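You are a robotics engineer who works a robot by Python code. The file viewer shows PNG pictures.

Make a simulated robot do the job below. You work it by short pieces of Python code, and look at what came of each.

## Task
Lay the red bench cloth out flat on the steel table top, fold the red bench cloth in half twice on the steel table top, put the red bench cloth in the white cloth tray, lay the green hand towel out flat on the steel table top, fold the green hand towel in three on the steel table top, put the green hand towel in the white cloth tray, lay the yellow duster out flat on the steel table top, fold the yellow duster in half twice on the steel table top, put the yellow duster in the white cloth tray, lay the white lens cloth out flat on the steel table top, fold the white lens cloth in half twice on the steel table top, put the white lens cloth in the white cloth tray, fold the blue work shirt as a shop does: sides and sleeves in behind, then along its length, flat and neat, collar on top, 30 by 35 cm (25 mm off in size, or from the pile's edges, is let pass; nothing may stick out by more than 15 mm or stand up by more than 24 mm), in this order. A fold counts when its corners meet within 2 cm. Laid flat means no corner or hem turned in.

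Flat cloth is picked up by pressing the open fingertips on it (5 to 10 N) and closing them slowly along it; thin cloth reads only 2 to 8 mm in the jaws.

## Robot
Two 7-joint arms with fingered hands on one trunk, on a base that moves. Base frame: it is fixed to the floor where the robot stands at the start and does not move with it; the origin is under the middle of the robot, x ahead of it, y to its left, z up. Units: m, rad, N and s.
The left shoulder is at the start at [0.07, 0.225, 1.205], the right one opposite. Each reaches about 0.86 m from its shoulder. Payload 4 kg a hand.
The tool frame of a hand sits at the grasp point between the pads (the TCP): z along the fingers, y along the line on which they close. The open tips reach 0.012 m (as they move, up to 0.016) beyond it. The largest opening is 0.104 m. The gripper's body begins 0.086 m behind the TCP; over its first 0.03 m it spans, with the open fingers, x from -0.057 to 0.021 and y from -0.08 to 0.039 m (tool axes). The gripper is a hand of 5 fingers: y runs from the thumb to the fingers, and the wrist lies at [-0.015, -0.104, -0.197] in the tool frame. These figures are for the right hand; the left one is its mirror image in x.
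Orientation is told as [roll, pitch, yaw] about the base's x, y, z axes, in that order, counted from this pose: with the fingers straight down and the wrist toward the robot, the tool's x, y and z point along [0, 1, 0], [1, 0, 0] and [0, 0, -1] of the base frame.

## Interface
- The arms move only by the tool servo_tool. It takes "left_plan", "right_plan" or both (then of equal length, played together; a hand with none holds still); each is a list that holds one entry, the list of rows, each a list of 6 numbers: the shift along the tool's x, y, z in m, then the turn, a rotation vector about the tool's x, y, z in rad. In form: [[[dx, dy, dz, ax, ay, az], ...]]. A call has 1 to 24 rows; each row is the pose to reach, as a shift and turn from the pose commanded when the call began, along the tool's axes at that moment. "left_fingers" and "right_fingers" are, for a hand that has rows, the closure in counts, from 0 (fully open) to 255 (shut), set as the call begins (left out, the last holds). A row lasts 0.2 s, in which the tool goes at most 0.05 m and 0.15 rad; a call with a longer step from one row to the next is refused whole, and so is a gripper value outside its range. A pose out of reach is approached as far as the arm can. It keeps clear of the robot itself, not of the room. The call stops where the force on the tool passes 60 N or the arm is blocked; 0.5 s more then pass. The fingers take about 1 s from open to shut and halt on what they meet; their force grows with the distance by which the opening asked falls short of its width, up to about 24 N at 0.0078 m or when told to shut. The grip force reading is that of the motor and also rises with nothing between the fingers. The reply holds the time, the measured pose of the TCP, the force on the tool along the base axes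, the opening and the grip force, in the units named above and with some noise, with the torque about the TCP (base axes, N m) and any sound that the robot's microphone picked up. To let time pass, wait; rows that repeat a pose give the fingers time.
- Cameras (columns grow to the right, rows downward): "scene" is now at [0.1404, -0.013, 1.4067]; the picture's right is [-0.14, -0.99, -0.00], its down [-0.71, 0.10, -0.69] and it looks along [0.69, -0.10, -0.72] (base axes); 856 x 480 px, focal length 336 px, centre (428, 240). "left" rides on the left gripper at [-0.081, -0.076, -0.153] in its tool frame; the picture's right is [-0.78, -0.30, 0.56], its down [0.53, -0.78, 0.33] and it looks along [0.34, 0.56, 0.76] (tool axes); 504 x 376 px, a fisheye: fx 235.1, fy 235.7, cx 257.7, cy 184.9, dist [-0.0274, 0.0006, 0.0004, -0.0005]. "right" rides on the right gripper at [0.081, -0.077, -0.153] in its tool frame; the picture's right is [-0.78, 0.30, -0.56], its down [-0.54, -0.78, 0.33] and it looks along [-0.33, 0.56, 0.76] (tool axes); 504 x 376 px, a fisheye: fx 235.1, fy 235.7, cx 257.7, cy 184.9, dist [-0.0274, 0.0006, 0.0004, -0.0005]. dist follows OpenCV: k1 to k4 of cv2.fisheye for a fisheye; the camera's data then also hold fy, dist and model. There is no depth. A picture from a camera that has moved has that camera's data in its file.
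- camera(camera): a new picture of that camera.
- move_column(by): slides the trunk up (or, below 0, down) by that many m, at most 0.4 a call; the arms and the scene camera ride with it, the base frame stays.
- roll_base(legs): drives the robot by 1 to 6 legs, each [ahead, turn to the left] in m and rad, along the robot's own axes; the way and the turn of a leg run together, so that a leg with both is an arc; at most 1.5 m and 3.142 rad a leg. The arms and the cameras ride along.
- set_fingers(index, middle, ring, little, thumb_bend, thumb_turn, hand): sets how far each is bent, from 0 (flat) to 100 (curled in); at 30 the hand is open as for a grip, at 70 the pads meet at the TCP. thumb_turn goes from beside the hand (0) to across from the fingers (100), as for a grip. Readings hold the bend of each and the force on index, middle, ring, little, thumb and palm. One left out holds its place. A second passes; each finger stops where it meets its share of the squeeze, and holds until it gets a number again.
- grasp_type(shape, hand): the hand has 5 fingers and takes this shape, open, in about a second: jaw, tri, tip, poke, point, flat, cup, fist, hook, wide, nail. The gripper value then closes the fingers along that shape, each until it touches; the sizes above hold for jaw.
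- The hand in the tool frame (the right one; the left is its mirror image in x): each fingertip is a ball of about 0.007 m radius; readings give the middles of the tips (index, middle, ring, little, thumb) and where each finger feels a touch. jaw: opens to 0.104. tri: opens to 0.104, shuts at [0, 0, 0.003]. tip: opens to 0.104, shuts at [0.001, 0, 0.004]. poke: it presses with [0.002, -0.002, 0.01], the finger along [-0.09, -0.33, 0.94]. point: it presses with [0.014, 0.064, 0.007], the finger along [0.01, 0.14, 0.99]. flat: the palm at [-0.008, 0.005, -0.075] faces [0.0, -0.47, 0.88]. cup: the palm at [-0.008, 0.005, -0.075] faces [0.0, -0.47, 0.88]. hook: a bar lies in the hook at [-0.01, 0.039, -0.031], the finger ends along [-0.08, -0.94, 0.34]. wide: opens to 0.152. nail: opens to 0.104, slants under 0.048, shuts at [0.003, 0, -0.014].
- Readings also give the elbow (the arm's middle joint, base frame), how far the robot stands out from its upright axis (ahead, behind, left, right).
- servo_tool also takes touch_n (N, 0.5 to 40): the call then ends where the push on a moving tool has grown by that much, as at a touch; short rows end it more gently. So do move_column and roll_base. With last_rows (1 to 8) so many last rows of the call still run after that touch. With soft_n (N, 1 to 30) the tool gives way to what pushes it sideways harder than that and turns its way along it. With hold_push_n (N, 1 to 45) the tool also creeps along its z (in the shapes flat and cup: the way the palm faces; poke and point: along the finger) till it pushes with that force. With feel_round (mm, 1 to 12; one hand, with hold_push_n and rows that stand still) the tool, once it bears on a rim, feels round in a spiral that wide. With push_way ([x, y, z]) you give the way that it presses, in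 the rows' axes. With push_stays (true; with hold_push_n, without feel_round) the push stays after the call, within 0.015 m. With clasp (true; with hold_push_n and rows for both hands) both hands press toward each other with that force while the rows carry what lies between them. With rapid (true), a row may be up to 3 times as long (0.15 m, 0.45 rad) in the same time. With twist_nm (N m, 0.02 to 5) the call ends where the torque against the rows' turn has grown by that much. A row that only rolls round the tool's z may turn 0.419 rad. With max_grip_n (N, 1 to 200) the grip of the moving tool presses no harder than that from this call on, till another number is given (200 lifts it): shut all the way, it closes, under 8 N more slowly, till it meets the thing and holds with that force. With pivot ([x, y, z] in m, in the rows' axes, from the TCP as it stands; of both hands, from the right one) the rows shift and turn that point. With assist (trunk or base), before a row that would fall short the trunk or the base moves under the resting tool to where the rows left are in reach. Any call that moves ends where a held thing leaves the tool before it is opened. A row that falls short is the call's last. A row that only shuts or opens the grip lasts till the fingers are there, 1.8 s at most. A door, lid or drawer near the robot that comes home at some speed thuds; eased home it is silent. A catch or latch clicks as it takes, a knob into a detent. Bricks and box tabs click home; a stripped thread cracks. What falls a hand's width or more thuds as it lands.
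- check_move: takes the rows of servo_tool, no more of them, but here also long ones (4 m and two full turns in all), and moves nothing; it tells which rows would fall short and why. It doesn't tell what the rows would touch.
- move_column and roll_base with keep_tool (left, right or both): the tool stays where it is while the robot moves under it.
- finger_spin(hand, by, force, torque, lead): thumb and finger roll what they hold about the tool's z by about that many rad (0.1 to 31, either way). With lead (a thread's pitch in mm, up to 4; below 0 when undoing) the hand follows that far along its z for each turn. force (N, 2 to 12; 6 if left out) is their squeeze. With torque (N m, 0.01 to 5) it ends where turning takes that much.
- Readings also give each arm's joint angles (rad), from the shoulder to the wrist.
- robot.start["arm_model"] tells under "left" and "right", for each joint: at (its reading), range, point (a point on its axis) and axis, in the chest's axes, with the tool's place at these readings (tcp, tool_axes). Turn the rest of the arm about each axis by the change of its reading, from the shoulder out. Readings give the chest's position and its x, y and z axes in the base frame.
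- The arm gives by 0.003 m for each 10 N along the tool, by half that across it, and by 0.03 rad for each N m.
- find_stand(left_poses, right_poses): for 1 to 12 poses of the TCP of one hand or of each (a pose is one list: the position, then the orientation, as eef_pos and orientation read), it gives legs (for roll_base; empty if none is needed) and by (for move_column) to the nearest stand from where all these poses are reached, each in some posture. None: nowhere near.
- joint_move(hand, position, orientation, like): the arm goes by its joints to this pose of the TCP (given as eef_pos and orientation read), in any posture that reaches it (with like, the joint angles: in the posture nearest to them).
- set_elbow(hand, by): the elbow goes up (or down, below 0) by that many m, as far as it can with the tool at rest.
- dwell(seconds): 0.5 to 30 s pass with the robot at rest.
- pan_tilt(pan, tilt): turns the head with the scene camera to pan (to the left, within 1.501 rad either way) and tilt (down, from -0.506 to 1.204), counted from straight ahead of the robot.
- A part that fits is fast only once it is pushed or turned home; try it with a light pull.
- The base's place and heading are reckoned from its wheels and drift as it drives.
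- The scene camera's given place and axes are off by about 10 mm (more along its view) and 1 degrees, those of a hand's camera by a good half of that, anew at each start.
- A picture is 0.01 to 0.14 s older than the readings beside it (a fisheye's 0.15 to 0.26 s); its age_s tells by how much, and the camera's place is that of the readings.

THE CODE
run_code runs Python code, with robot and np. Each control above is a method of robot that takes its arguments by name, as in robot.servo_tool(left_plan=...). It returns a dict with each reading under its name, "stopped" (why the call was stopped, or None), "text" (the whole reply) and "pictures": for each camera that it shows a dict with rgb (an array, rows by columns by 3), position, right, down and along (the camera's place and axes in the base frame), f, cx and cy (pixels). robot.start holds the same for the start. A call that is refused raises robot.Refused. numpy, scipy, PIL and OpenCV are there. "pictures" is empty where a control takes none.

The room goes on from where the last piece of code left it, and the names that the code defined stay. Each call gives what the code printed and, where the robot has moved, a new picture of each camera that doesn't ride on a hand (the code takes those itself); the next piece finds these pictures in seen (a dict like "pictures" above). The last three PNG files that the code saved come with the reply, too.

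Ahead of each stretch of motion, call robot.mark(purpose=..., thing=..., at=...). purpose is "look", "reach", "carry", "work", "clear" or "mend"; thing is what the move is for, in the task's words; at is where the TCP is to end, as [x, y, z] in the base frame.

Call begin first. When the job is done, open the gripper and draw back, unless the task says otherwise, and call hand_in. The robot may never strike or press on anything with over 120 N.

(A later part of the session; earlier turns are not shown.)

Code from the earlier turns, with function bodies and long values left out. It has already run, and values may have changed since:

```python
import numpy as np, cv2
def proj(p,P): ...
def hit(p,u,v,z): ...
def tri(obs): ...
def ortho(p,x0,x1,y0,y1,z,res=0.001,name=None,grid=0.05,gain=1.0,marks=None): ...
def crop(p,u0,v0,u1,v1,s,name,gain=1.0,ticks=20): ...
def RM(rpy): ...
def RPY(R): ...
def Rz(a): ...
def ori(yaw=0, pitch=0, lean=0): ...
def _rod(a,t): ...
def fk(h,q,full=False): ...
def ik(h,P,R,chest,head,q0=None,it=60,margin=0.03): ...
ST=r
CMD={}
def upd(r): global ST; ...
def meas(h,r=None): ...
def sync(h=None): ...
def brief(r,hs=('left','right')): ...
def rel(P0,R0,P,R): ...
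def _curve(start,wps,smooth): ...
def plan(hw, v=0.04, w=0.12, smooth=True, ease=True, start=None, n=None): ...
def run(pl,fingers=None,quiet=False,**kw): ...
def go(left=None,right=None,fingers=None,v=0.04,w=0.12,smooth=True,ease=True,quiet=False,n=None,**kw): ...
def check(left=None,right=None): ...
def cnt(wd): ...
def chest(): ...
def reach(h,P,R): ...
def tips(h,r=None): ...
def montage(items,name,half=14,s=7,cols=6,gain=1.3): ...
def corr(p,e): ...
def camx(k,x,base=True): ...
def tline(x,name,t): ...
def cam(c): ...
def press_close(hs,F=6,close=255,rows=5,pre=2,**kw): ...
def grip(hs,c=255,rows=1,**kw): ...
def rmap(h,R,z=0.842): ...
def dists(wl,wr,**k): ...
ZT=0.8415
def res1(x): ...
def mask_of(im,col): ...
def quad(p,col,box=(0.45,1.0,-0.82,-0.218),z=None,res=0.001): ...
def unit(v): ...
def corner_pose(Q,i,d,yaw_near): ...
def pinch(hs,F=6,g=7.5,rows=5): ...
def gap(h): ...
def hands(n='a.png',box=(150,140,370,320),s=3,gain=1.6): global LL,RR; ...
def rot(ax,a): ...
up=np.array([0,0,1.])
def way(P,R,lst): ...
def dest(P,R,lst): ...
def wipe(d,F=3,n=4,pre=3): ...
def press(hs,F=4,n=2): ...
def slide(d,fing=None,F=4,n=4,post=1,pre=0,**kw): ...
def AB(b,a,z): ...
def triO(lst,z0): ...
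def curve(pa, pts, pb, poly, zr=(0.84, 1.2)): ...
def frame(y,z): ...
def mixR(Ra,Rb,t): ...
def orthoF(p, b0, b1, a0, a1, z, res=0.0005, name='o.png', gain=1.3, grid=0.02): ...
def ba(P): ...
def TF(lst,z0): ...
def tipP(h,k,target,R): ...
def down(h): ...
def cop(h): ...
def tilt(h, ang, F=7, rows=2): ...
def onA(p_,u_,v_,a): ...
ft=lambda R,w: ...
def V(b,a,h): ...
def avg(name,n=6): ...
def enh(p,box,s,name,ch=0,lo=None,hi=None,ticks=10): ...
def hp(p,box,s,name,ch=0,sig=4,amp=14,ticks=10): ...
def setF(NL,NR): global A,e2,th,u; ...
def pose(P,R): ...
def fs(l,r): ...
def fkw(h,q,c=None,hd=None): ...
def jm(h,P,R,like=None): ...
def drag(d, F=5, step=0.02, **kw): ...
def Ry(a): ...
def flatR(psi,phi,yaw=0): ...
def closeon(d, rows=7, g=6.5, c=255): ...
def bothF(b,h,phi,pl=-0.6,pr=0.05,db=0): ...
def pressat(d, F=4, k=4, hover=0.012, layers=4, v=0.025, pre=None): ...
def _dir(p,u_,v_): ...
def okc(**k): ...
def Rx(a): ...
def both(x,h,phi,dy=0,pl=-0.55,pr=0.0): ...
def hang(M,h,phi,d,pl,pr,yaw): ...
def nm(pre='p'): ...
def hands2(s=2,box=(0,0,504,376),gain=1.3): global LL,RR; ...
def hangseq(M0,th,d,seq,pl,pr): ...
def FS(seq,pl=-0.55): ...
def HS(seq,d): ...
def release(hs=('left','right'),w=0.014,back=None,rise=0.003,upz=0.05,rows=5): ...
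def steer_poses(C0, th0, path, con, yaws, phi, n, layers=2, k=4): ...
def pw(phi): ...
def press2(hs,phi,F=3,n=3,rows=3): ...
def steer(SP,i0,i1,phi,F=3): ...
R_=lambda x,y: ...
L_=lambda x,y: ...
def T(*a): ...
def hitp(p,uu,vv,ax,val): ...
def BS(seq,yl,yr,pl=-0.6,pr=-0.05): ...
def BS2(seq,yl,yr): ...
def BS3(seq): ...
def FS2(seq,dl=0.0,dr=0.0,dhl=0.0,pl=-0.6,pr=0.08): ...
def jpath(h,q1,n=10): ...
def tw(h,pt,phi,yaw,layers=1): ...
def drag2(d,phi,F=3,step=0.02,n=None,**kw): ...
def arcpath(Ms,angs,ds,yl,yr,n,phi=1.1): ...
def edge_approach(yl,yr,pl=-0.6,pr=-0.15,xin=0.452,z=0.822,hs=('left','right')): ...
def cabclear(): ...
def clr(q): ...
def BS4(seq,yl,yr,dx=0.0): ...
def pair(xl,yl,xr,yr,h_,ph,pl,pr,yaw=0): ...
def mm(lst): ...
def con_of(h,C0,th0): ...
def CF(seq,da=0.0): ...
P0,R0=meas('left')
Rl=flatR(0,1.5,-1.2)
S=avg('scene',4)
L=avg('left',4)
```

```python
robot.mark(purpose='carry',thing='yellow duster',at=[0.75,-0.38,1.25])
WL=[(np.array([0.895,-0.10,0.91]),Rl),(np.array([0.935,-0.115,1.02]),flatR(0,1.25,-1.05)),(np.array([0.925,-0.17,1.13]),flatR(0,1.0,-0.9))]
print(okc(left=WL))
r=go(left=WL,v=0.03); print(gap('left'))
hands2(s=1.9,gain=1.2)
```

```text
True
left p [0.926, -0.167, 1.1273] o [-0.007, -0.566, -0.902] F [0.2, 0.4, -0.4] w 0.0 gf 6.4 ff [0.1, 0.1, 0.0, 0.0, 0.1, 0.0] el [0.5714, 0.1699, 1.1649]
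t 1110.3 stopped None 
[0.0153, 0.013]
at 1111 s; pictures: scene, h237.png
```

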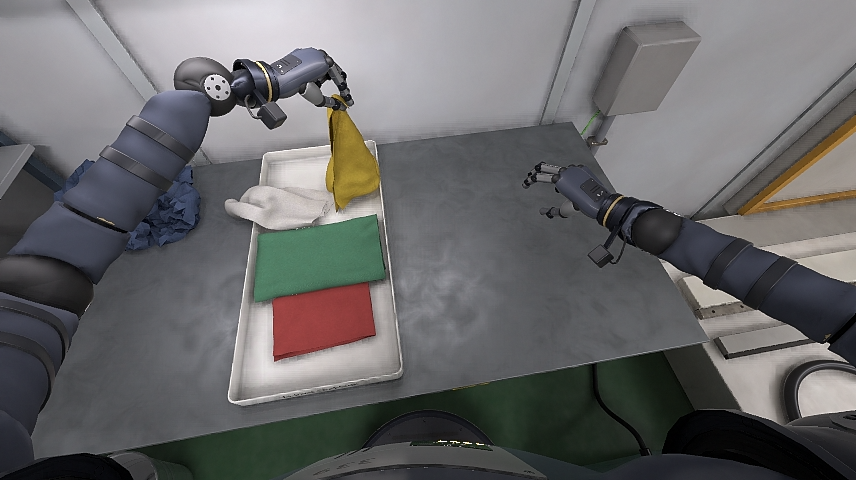

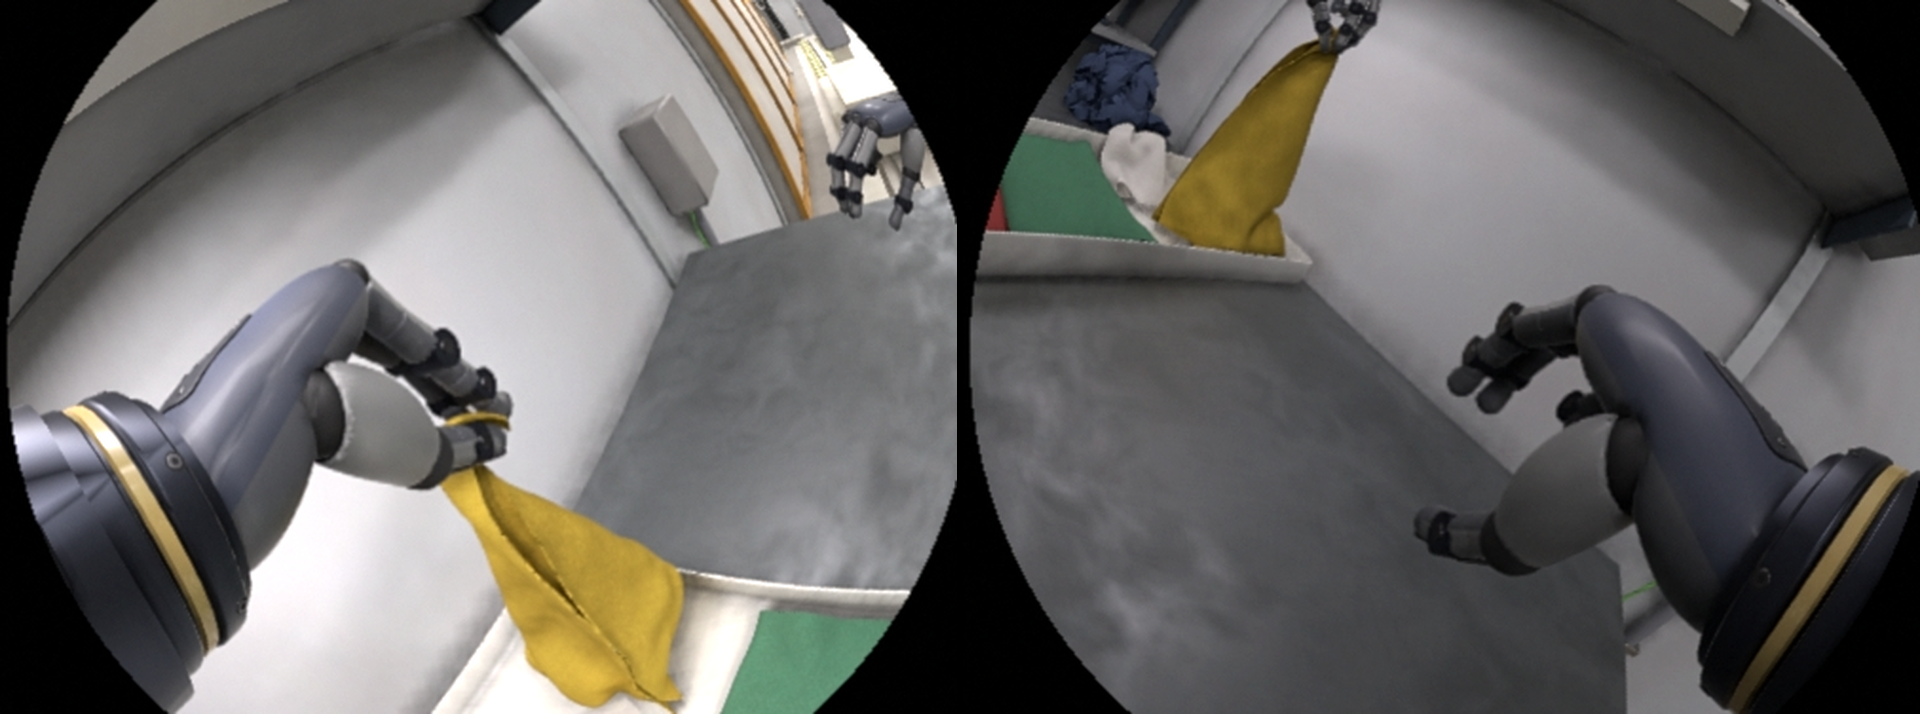

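```python
WL=[(np.array([0.90,-0.235,1.215]),flatR(0,0.85,-0.85)),(np.array([0.84,-0.33,1.27]),flatR(0,0.75,-0.8)),(np.array([0.76,-0.36,1.30]),flatR(0,0.7,-0.8))]
print(okc(left=WL))
r=go(left=WL,v=0.025); print(gap('left'))
r=upd(robot.dwell(seconds=1.0))
hands2(s=1.9,gain=1.2)
```

```text
True
left p [0.7618, -0.3568, 1.2988] o [-0.009, -0.867, -0.795] F [0.5, -0.5, -0.1] w 0.0 gf 6.6 ff [0.0, 0.0, 0.0, 0.1, 0.0, 0.1] el [0.599, 0.0361, 1.1361]
t 1114.7 stopped None 
[0.0153, 0.013]
at 1117 s; pictures: scene, h238.png
```

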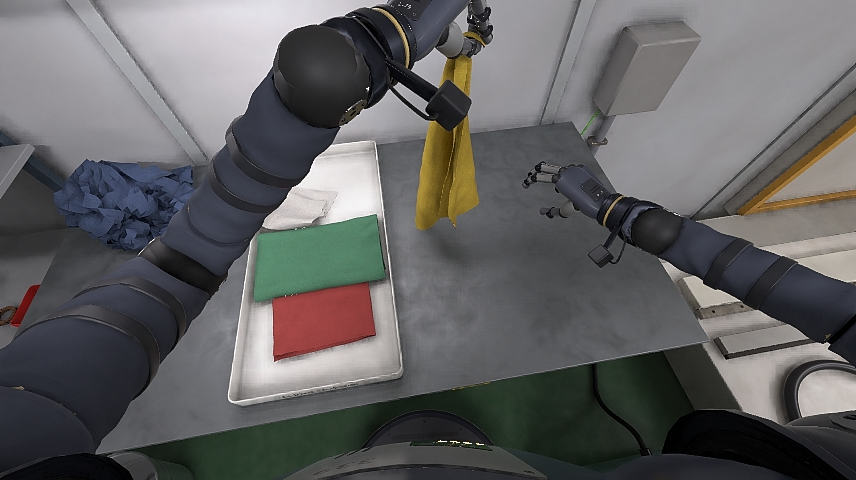

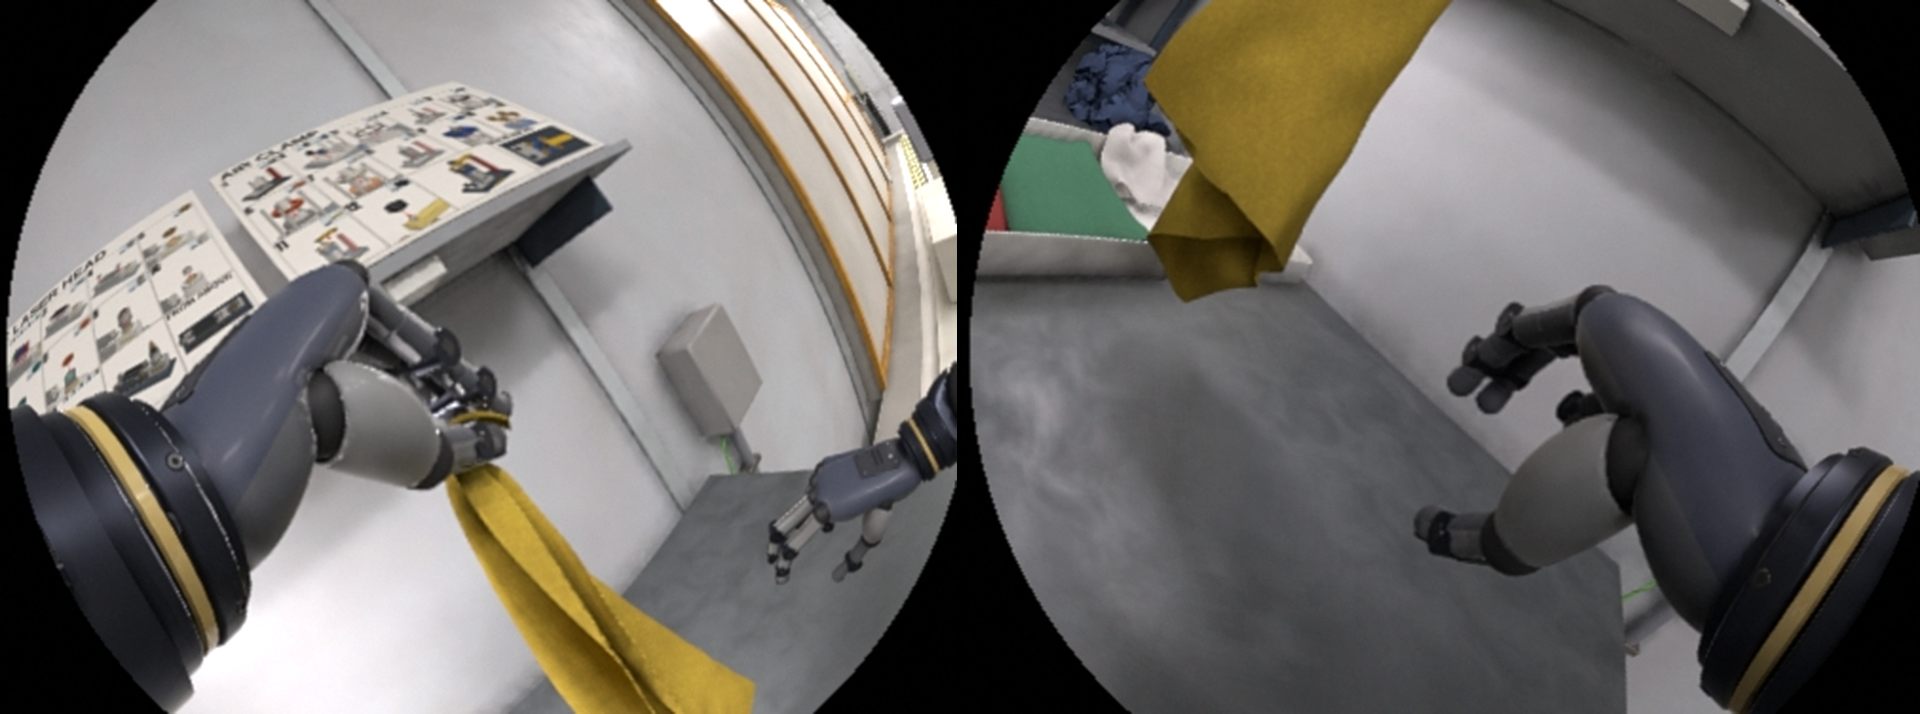

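```python
S=avg('scene',8); crop(S,395,120,505,245,10,nm('c'),gain=1.3)
Rr_=avg('right',8); crop(Rr_,70,0,230,175,7,nm('c'),gain=1.7)
L=avg('left',6); crop(L,280,280,420,376,8,nm('c'),gain=1.3)
```

```text
at 1120 s; pictures: c239.png, c240.png, c241.png
```

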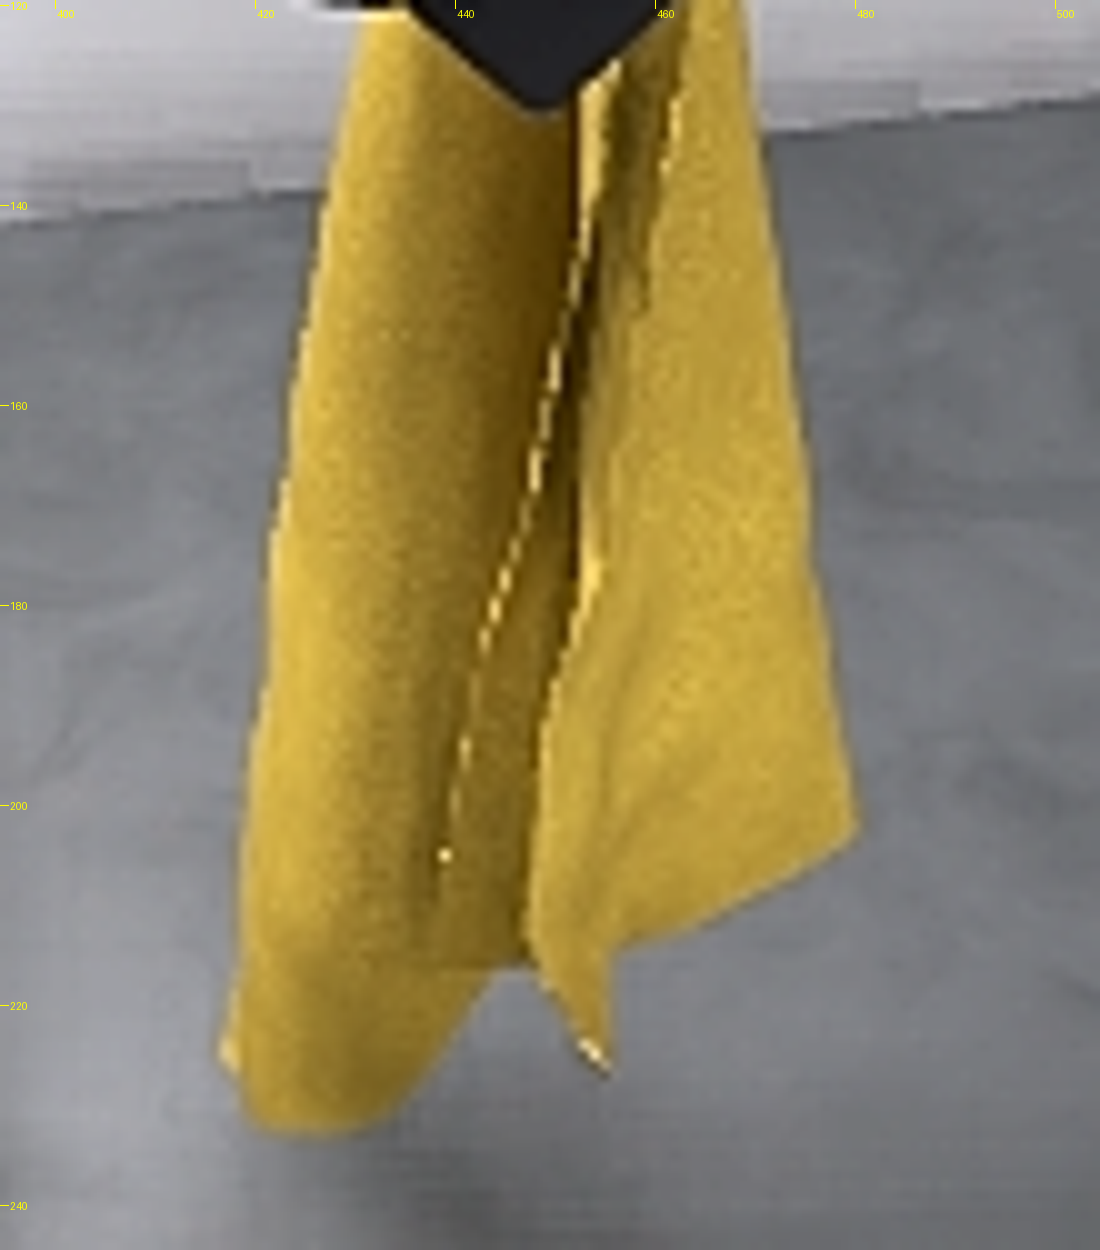

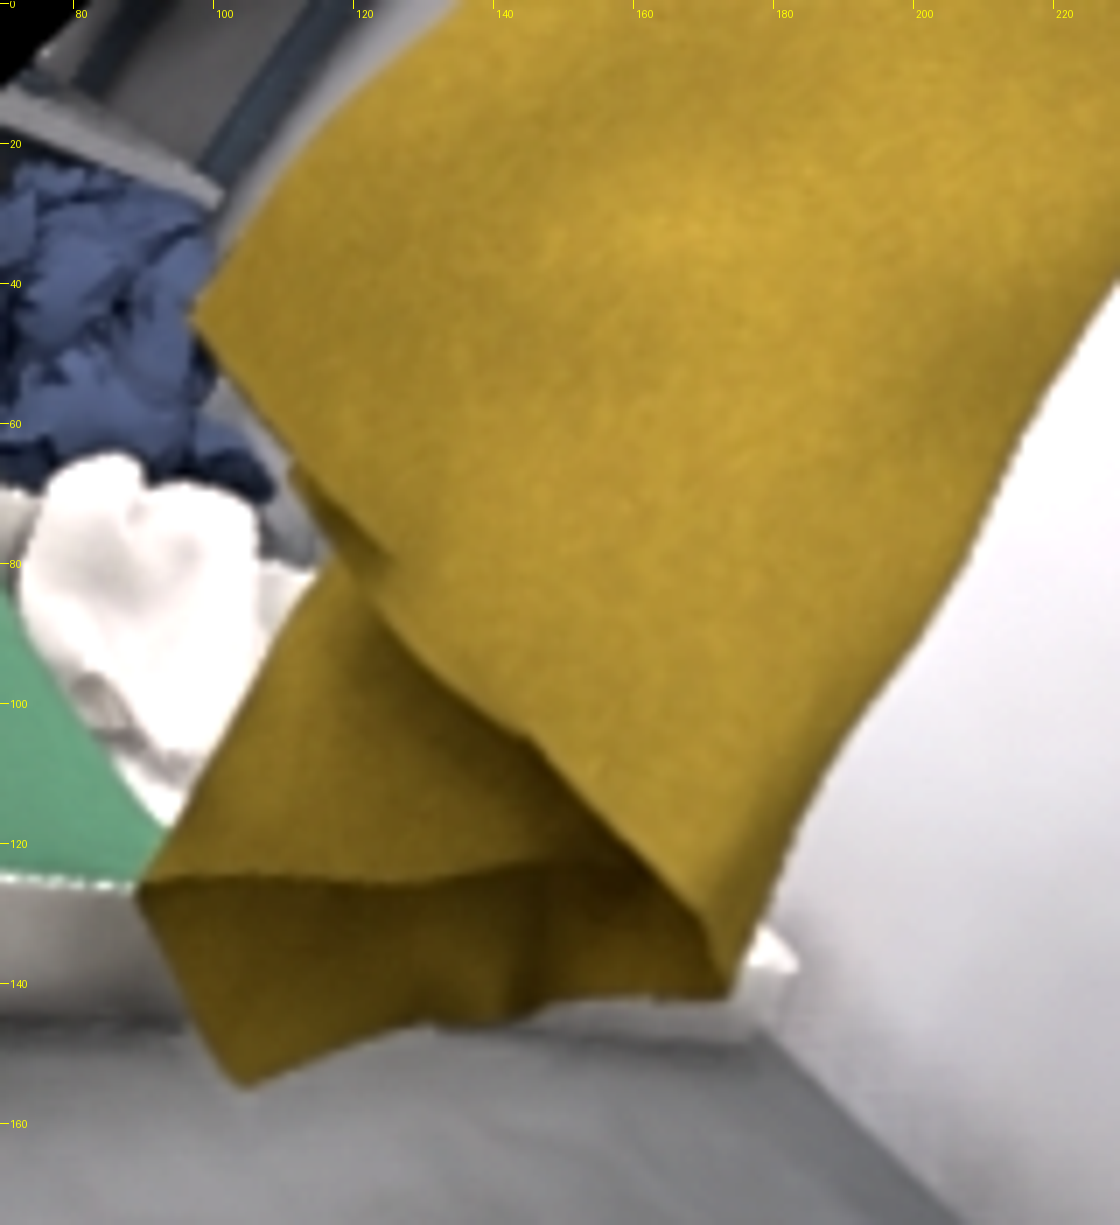

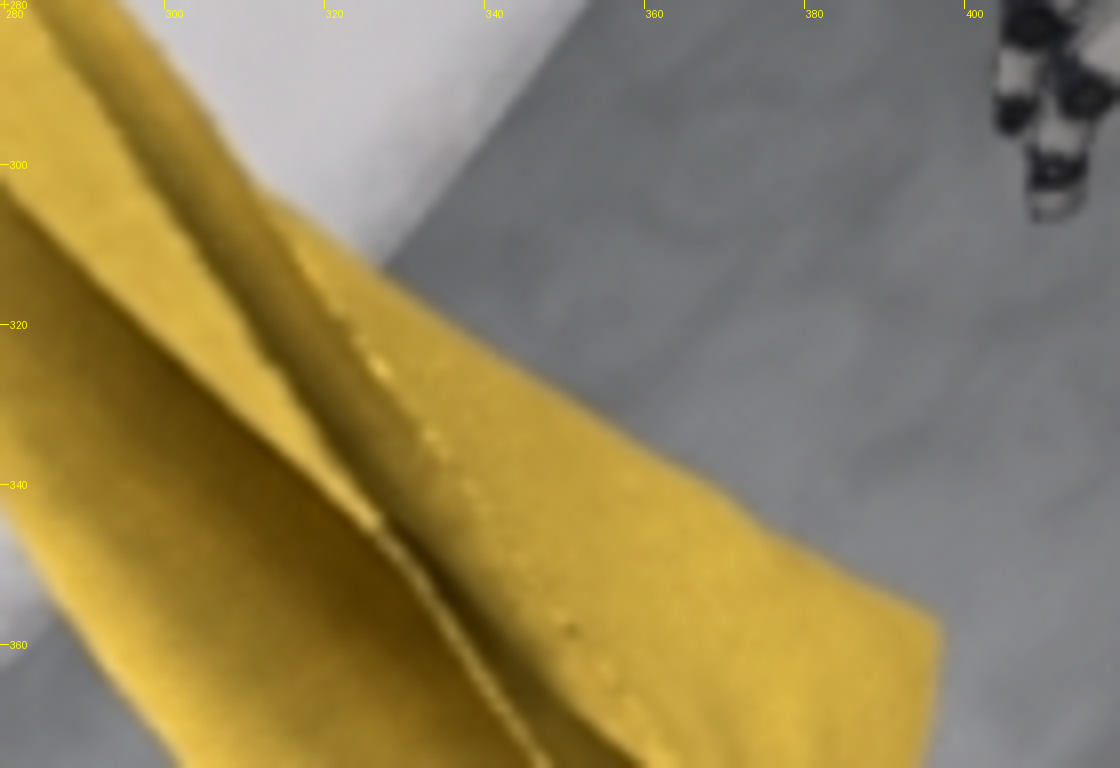

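```python
B=T((Rr_,96,45),(S,455.5,227.5))
T((Rr_,110,66),(S,437,212))
T((Rr_,110,23),(S,447,212)); T((Rr_,135,0),(S,452,180))
T((Rr_,174,142),(S,480,202),(L,397,357))
T((Rr_,104,155),(S,418,227)); T((Rr_,89,127),(S,427,233))
T((Rr_,122,82),(S,455,215))
print(meas('left')[0], np.linalg.norm(B-meas('left')[0]))
```

```text
[ 0.68   -0.3317  1.0267] [0.0, 0.0]
[ 0.7257 -0.3067  1.0109] [0.0043, 0.0043]
[ 0.6922 -0.317   1.0499] [0.0051, 0.0051]
[ 0.7092 -0.322   1.0884] [0.0197, 0.0197]
[ 0.7588 -0.402   0.9843] [0.0036, 0.0025, 0.005]
[ 0.7994 -0.2789  0.8764] [0.0008, 0.0008]
[ 0.7439 -0.2911  0.9276] [0.0, 0.0]
[ 0.722  -0.3409  1.0058] [0.0002, 0.0002]
[ 0.7621 -0.3565  1.2988] 0.28533655224142523
at 1120 s; pictures: none, as the robot has not moved
```

```python
def shake(al,be): return frame(np.array([np.sin(al),-np.cos(al),0]),np.array([np.cos(be)*np.cos(al),np.cos(be)*np.sin(al),-np.sin(be)]))
print(np.allclose(frame(up,[1,0,0])[:,1],up),frame(up,[1,0,0]))
Rg=shake(0.55,0.3); Pg=np.array([0.699,-0.337,1.033]); Ppre=Pg+np.array([-0.06,-0.012,0.004])
WR=[(np.array([0.68,-0.47,1.02]),slerp(meas('right')[1],Rg,0.55) if 'slerp' in globals() else Rg),(Ppre,Rg)]
r=check(right=WR+[(Pg,Rg)])
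print(ST['right_joint angles'])
```

```text
True [[0. 0. 1.]
 [1. 0. 0.]
 [0. 1. 0.]]
every row is in reach
right fingertips at the last pose, as now bent (base frame): [[0.723, -0.361, 1.043], [0.719, -0.364, 1.026], [0.646, -0.363, 1.028], [0.637, -0.367, 1.019], [0.686, -0.308, 1.035]]
[0.333, 1.119, -0.82, 1.744, 0.134, 0.106, 0.885]
at 1120 s; pictures: scene
```

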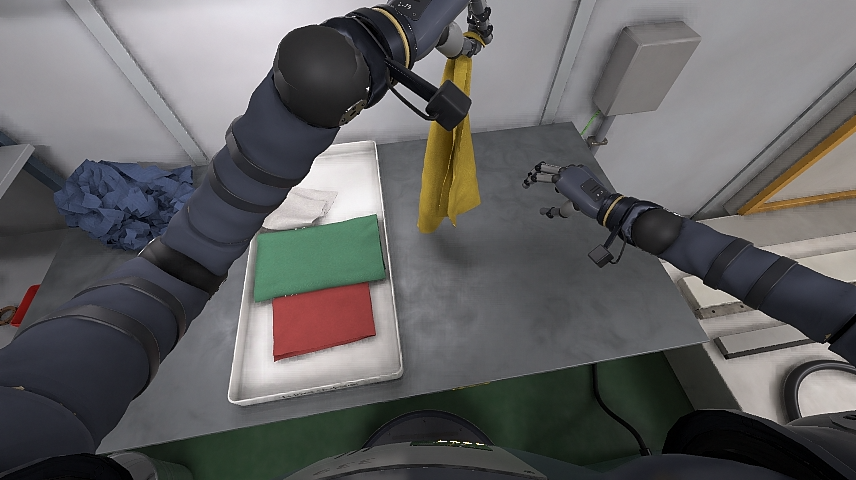

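```python
from scipy.spatial.transform import Rotation as Rot_
def rint(R0,R1,s): return R0@Rot_.from_rotvec(Rot_.from_matrix(R0.T@R1).as_rotvec()*s).as_matrix()
robot.mark(purpose='reach',thing='yellow duster',at=Pg.tolist())
WR=[(np.array([0.665,-0.455,1.015]),rint(meas('right')[1],Rg,0.55)),(Ppre,Rg)]
r=go(right=WR,fingers={'right':cnt(0.046)})
print(ST['right_joint angles'])
Rr_=avg('right',2); S=avg('scene',2); crop(Rr_,130,60,400,330,4,nm('c'),gain=1.6); crop(S,395,150,505,270,9,nm('c'),gain=1.3)
```

```text
right p [0.6408, -0.3479, 1.0401] o [1.269, 0.0, -1.021] F [0.0, 0.1, -0.4] w 0.0463 gf 0.0 ff [0.0, 0.1, 0.1, 0.1, 0.1, 0.0] el [0.1447, -0.4888, 1.0267]
t 1124.6 stopped None 
[-0.469, 0.227, -0.497, 2.337, -0.902, -0.73, 2.246]
at 1125 s; pictures: scene, c242.png, c243.png
```

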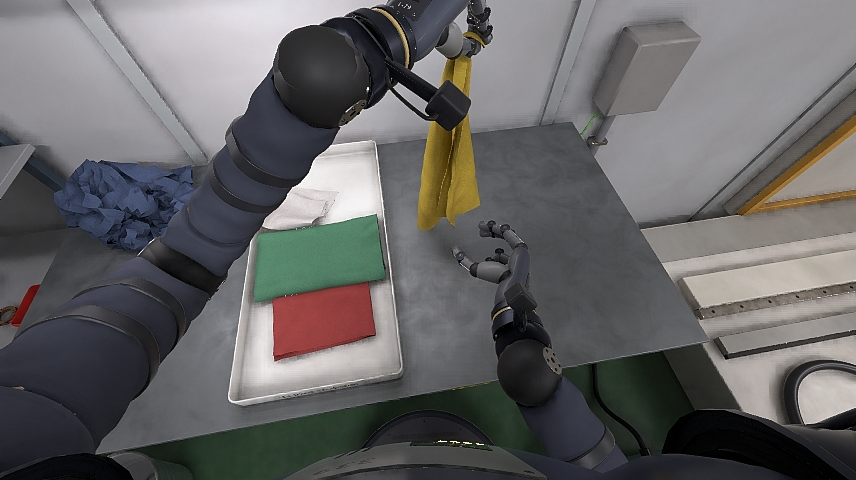

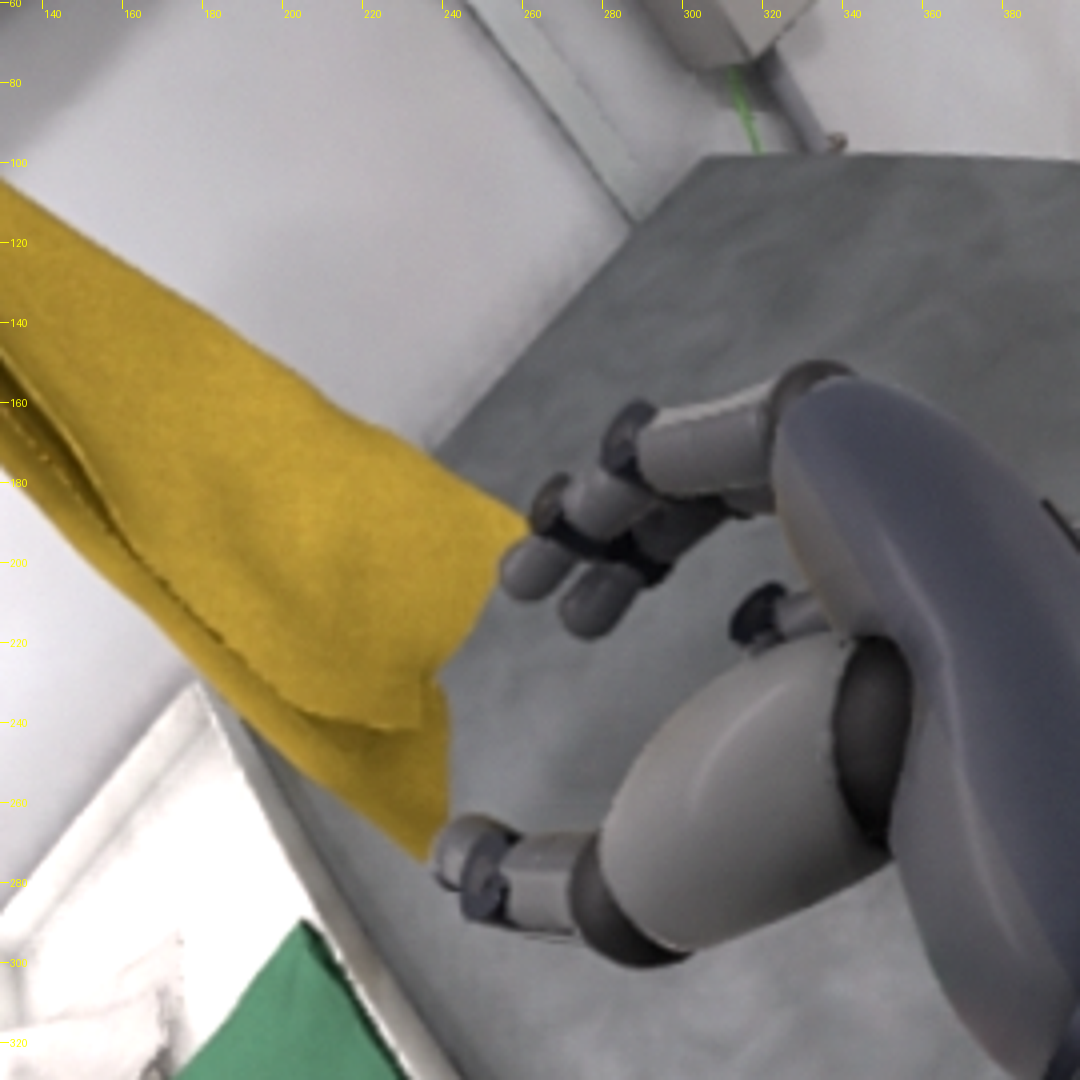

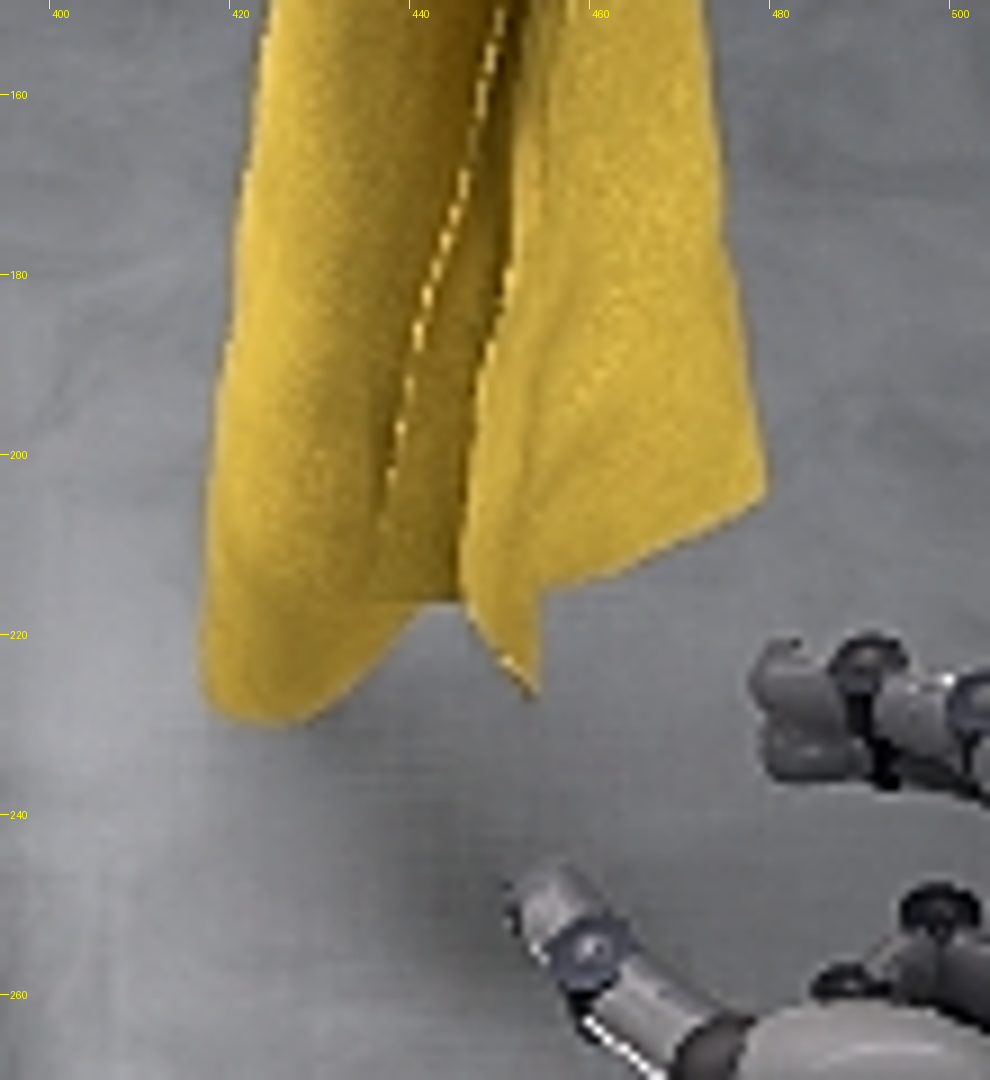

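```python
B=T((Rr_,234,241),(S,454,227.5)); H1=T((Rr_,207,238),(S,446,215)); E1=T((Rr_,238,228),(S,454.5,215))
if np.linalg.norm(B-np.array([0.68,-0.331,1.027]))<0.015:
    Pg=B+np.array([0.019,0.0,0.006]); print(Pg)
    r=go(right=[((Ppre+Pg)/2+np.array([0,0.004,0]),Rg),(Pg,Rg)],v=0.02)
    Rr_=avg('right',2); crop(Rr_,130,100,360,330,4,nm('c'),gain=1.6)
```

```text
[ 0.6774 -0.3276  1.0307] [0.0006, 0.0006]
[ 0.6911 -0.3142  1.0488] [0.0027, 0.0027]
[ 0.7215 -0.3383  1.0057] [0.0017, 0.0017]
[ 0.6964 -0.3276  1.0367]
right p [0.6966, -0.329, 1.0395] o [1.271, 0.0, -1.021] F [-0.5, -0.4, -0.8] w 0.0463 gf 0.0 ff [0.0, 0.0, 0.0, 0.0, 0.1, 0.0] el [0.2177, -0.4883, 1.0029]
t 1126.2 stopped None
at 1126 s; pictures: scene, c244.png
```

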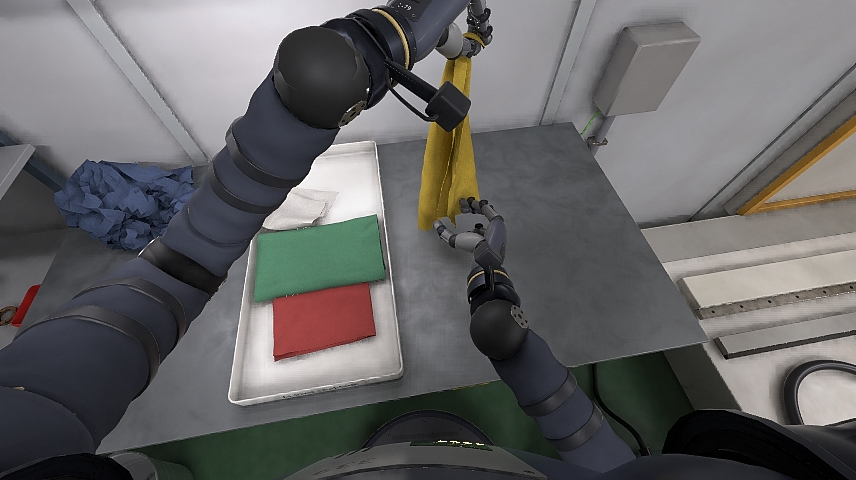

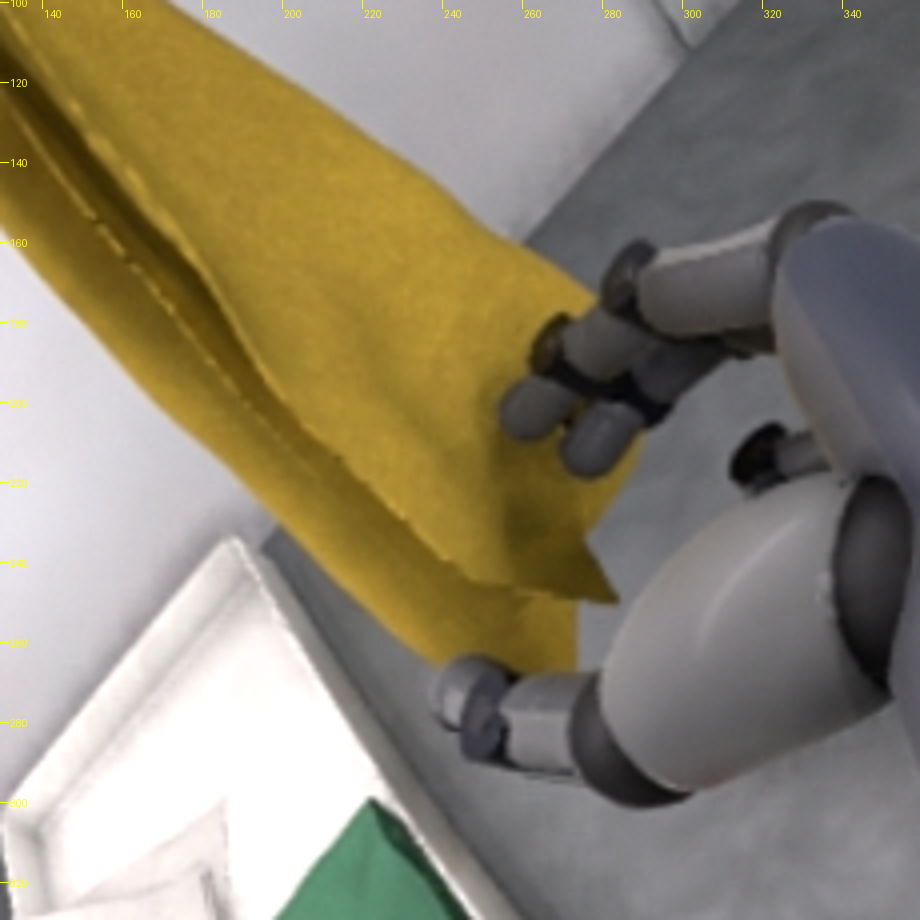

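```python
r=closeon({'right':[Pg+np.array([0.001,0.002,0.0])]},rows=8,g=6.5)
Rr_=avg('right',2); crop(Rr_,130,100,360,330,4,nm('c'),gain=1.6)
```

```text
right p [0.7, -0.3249, 1.0384] o [1.271, 0.0, -1.021] F [0.0, 0.2, 0.3] w 0.0002 gf 6.8 ff [0.0, 0.1, 0.0, 0.1, 0.1, 0.1] el [0.2203, -0.4877, 1.0029]
t 1129.4 stopped None 
right gap [0.0148, 0.0161]
at 1130 s; pictures: scene, c245.png
```

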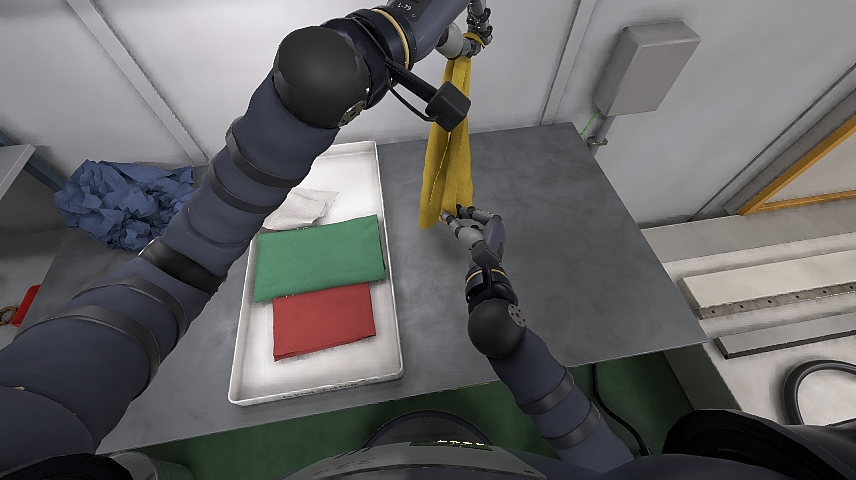

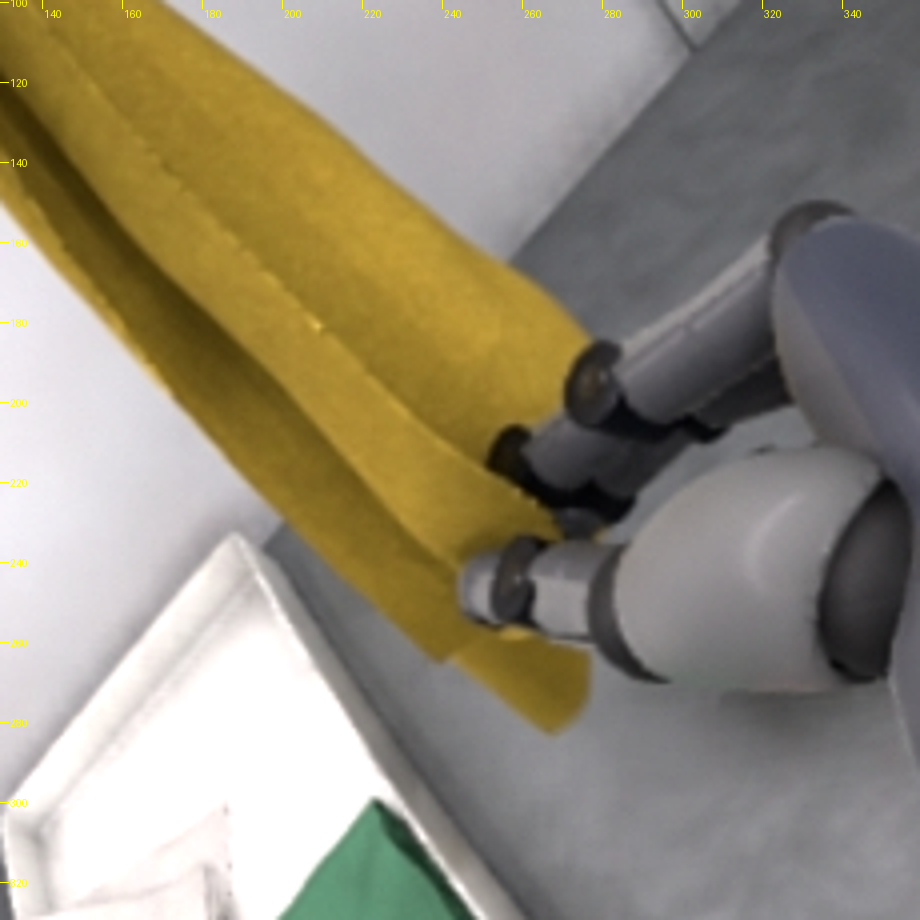

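```python
Rr2=flatR(0.5,0.8,0.1); Rl2=flatR(-0.35,0.8,-0.25)
RL0=CMD['left'][1]
WL=[(np.array([0.775,-0.325,1.30]),rint(RL0,Rl2,0.3)),(np.array([0.81,-0.28,1.26]),rint(RL0,Rl2,0.65)),(np.array([0.85,-0.258,1.185]),Rl2)]
WR=[(np.array([0.715,-0.41,1.07]),rint(Rg,Rr2,0.3)),(np.array([0.78,-0.49,1.125]),rint(Rg,Rr2,0.65)),(np.array([0.85,-0.522,1.185]),Rr2)]
print([np.linalg.norm(a[0]-b[0]).round(3) for a,b in zip(WL,WR)], okc(left=WL,right=WR))
robot.mark(purpose='work',thing='yellow duster',at=[0.62,-0.258,0.865])
r=go(left=WL,right=WR,v=0.025); print(gap('left'),gap('right'))
hands2(s=1.9,gain=1.2)
```

```text
[np.float64(0.252), np.float64(0.251), np.float64(0.264)] True
left p [0.8506, -0.2615, 1.1849] o [-0.352, -0.776, -0.244] F [0.5, -4.3, 0.1] w 0.0 gf 6.5 ff [0.0, 0.0, 0.0, 0.0, 0.1, 0.0] el [0.5303, 0.0764, 1.0698]
right p [0.8502, -0.5226, 1.184] o [0.507, -0.772, 0.096] F [0.8, 4.1, -1.1] w 0.0002 gf 6.3 ff [0.1, 0.0, 0.1, 0.0, 0.0, 0.0] el [0.38, -0.7455, 1.2587]
t 1134.0 stopped None 
[0.0148, 0.013] [0.0148, 0.0161]
at 1135 s; pictures: scene, h246.png
```

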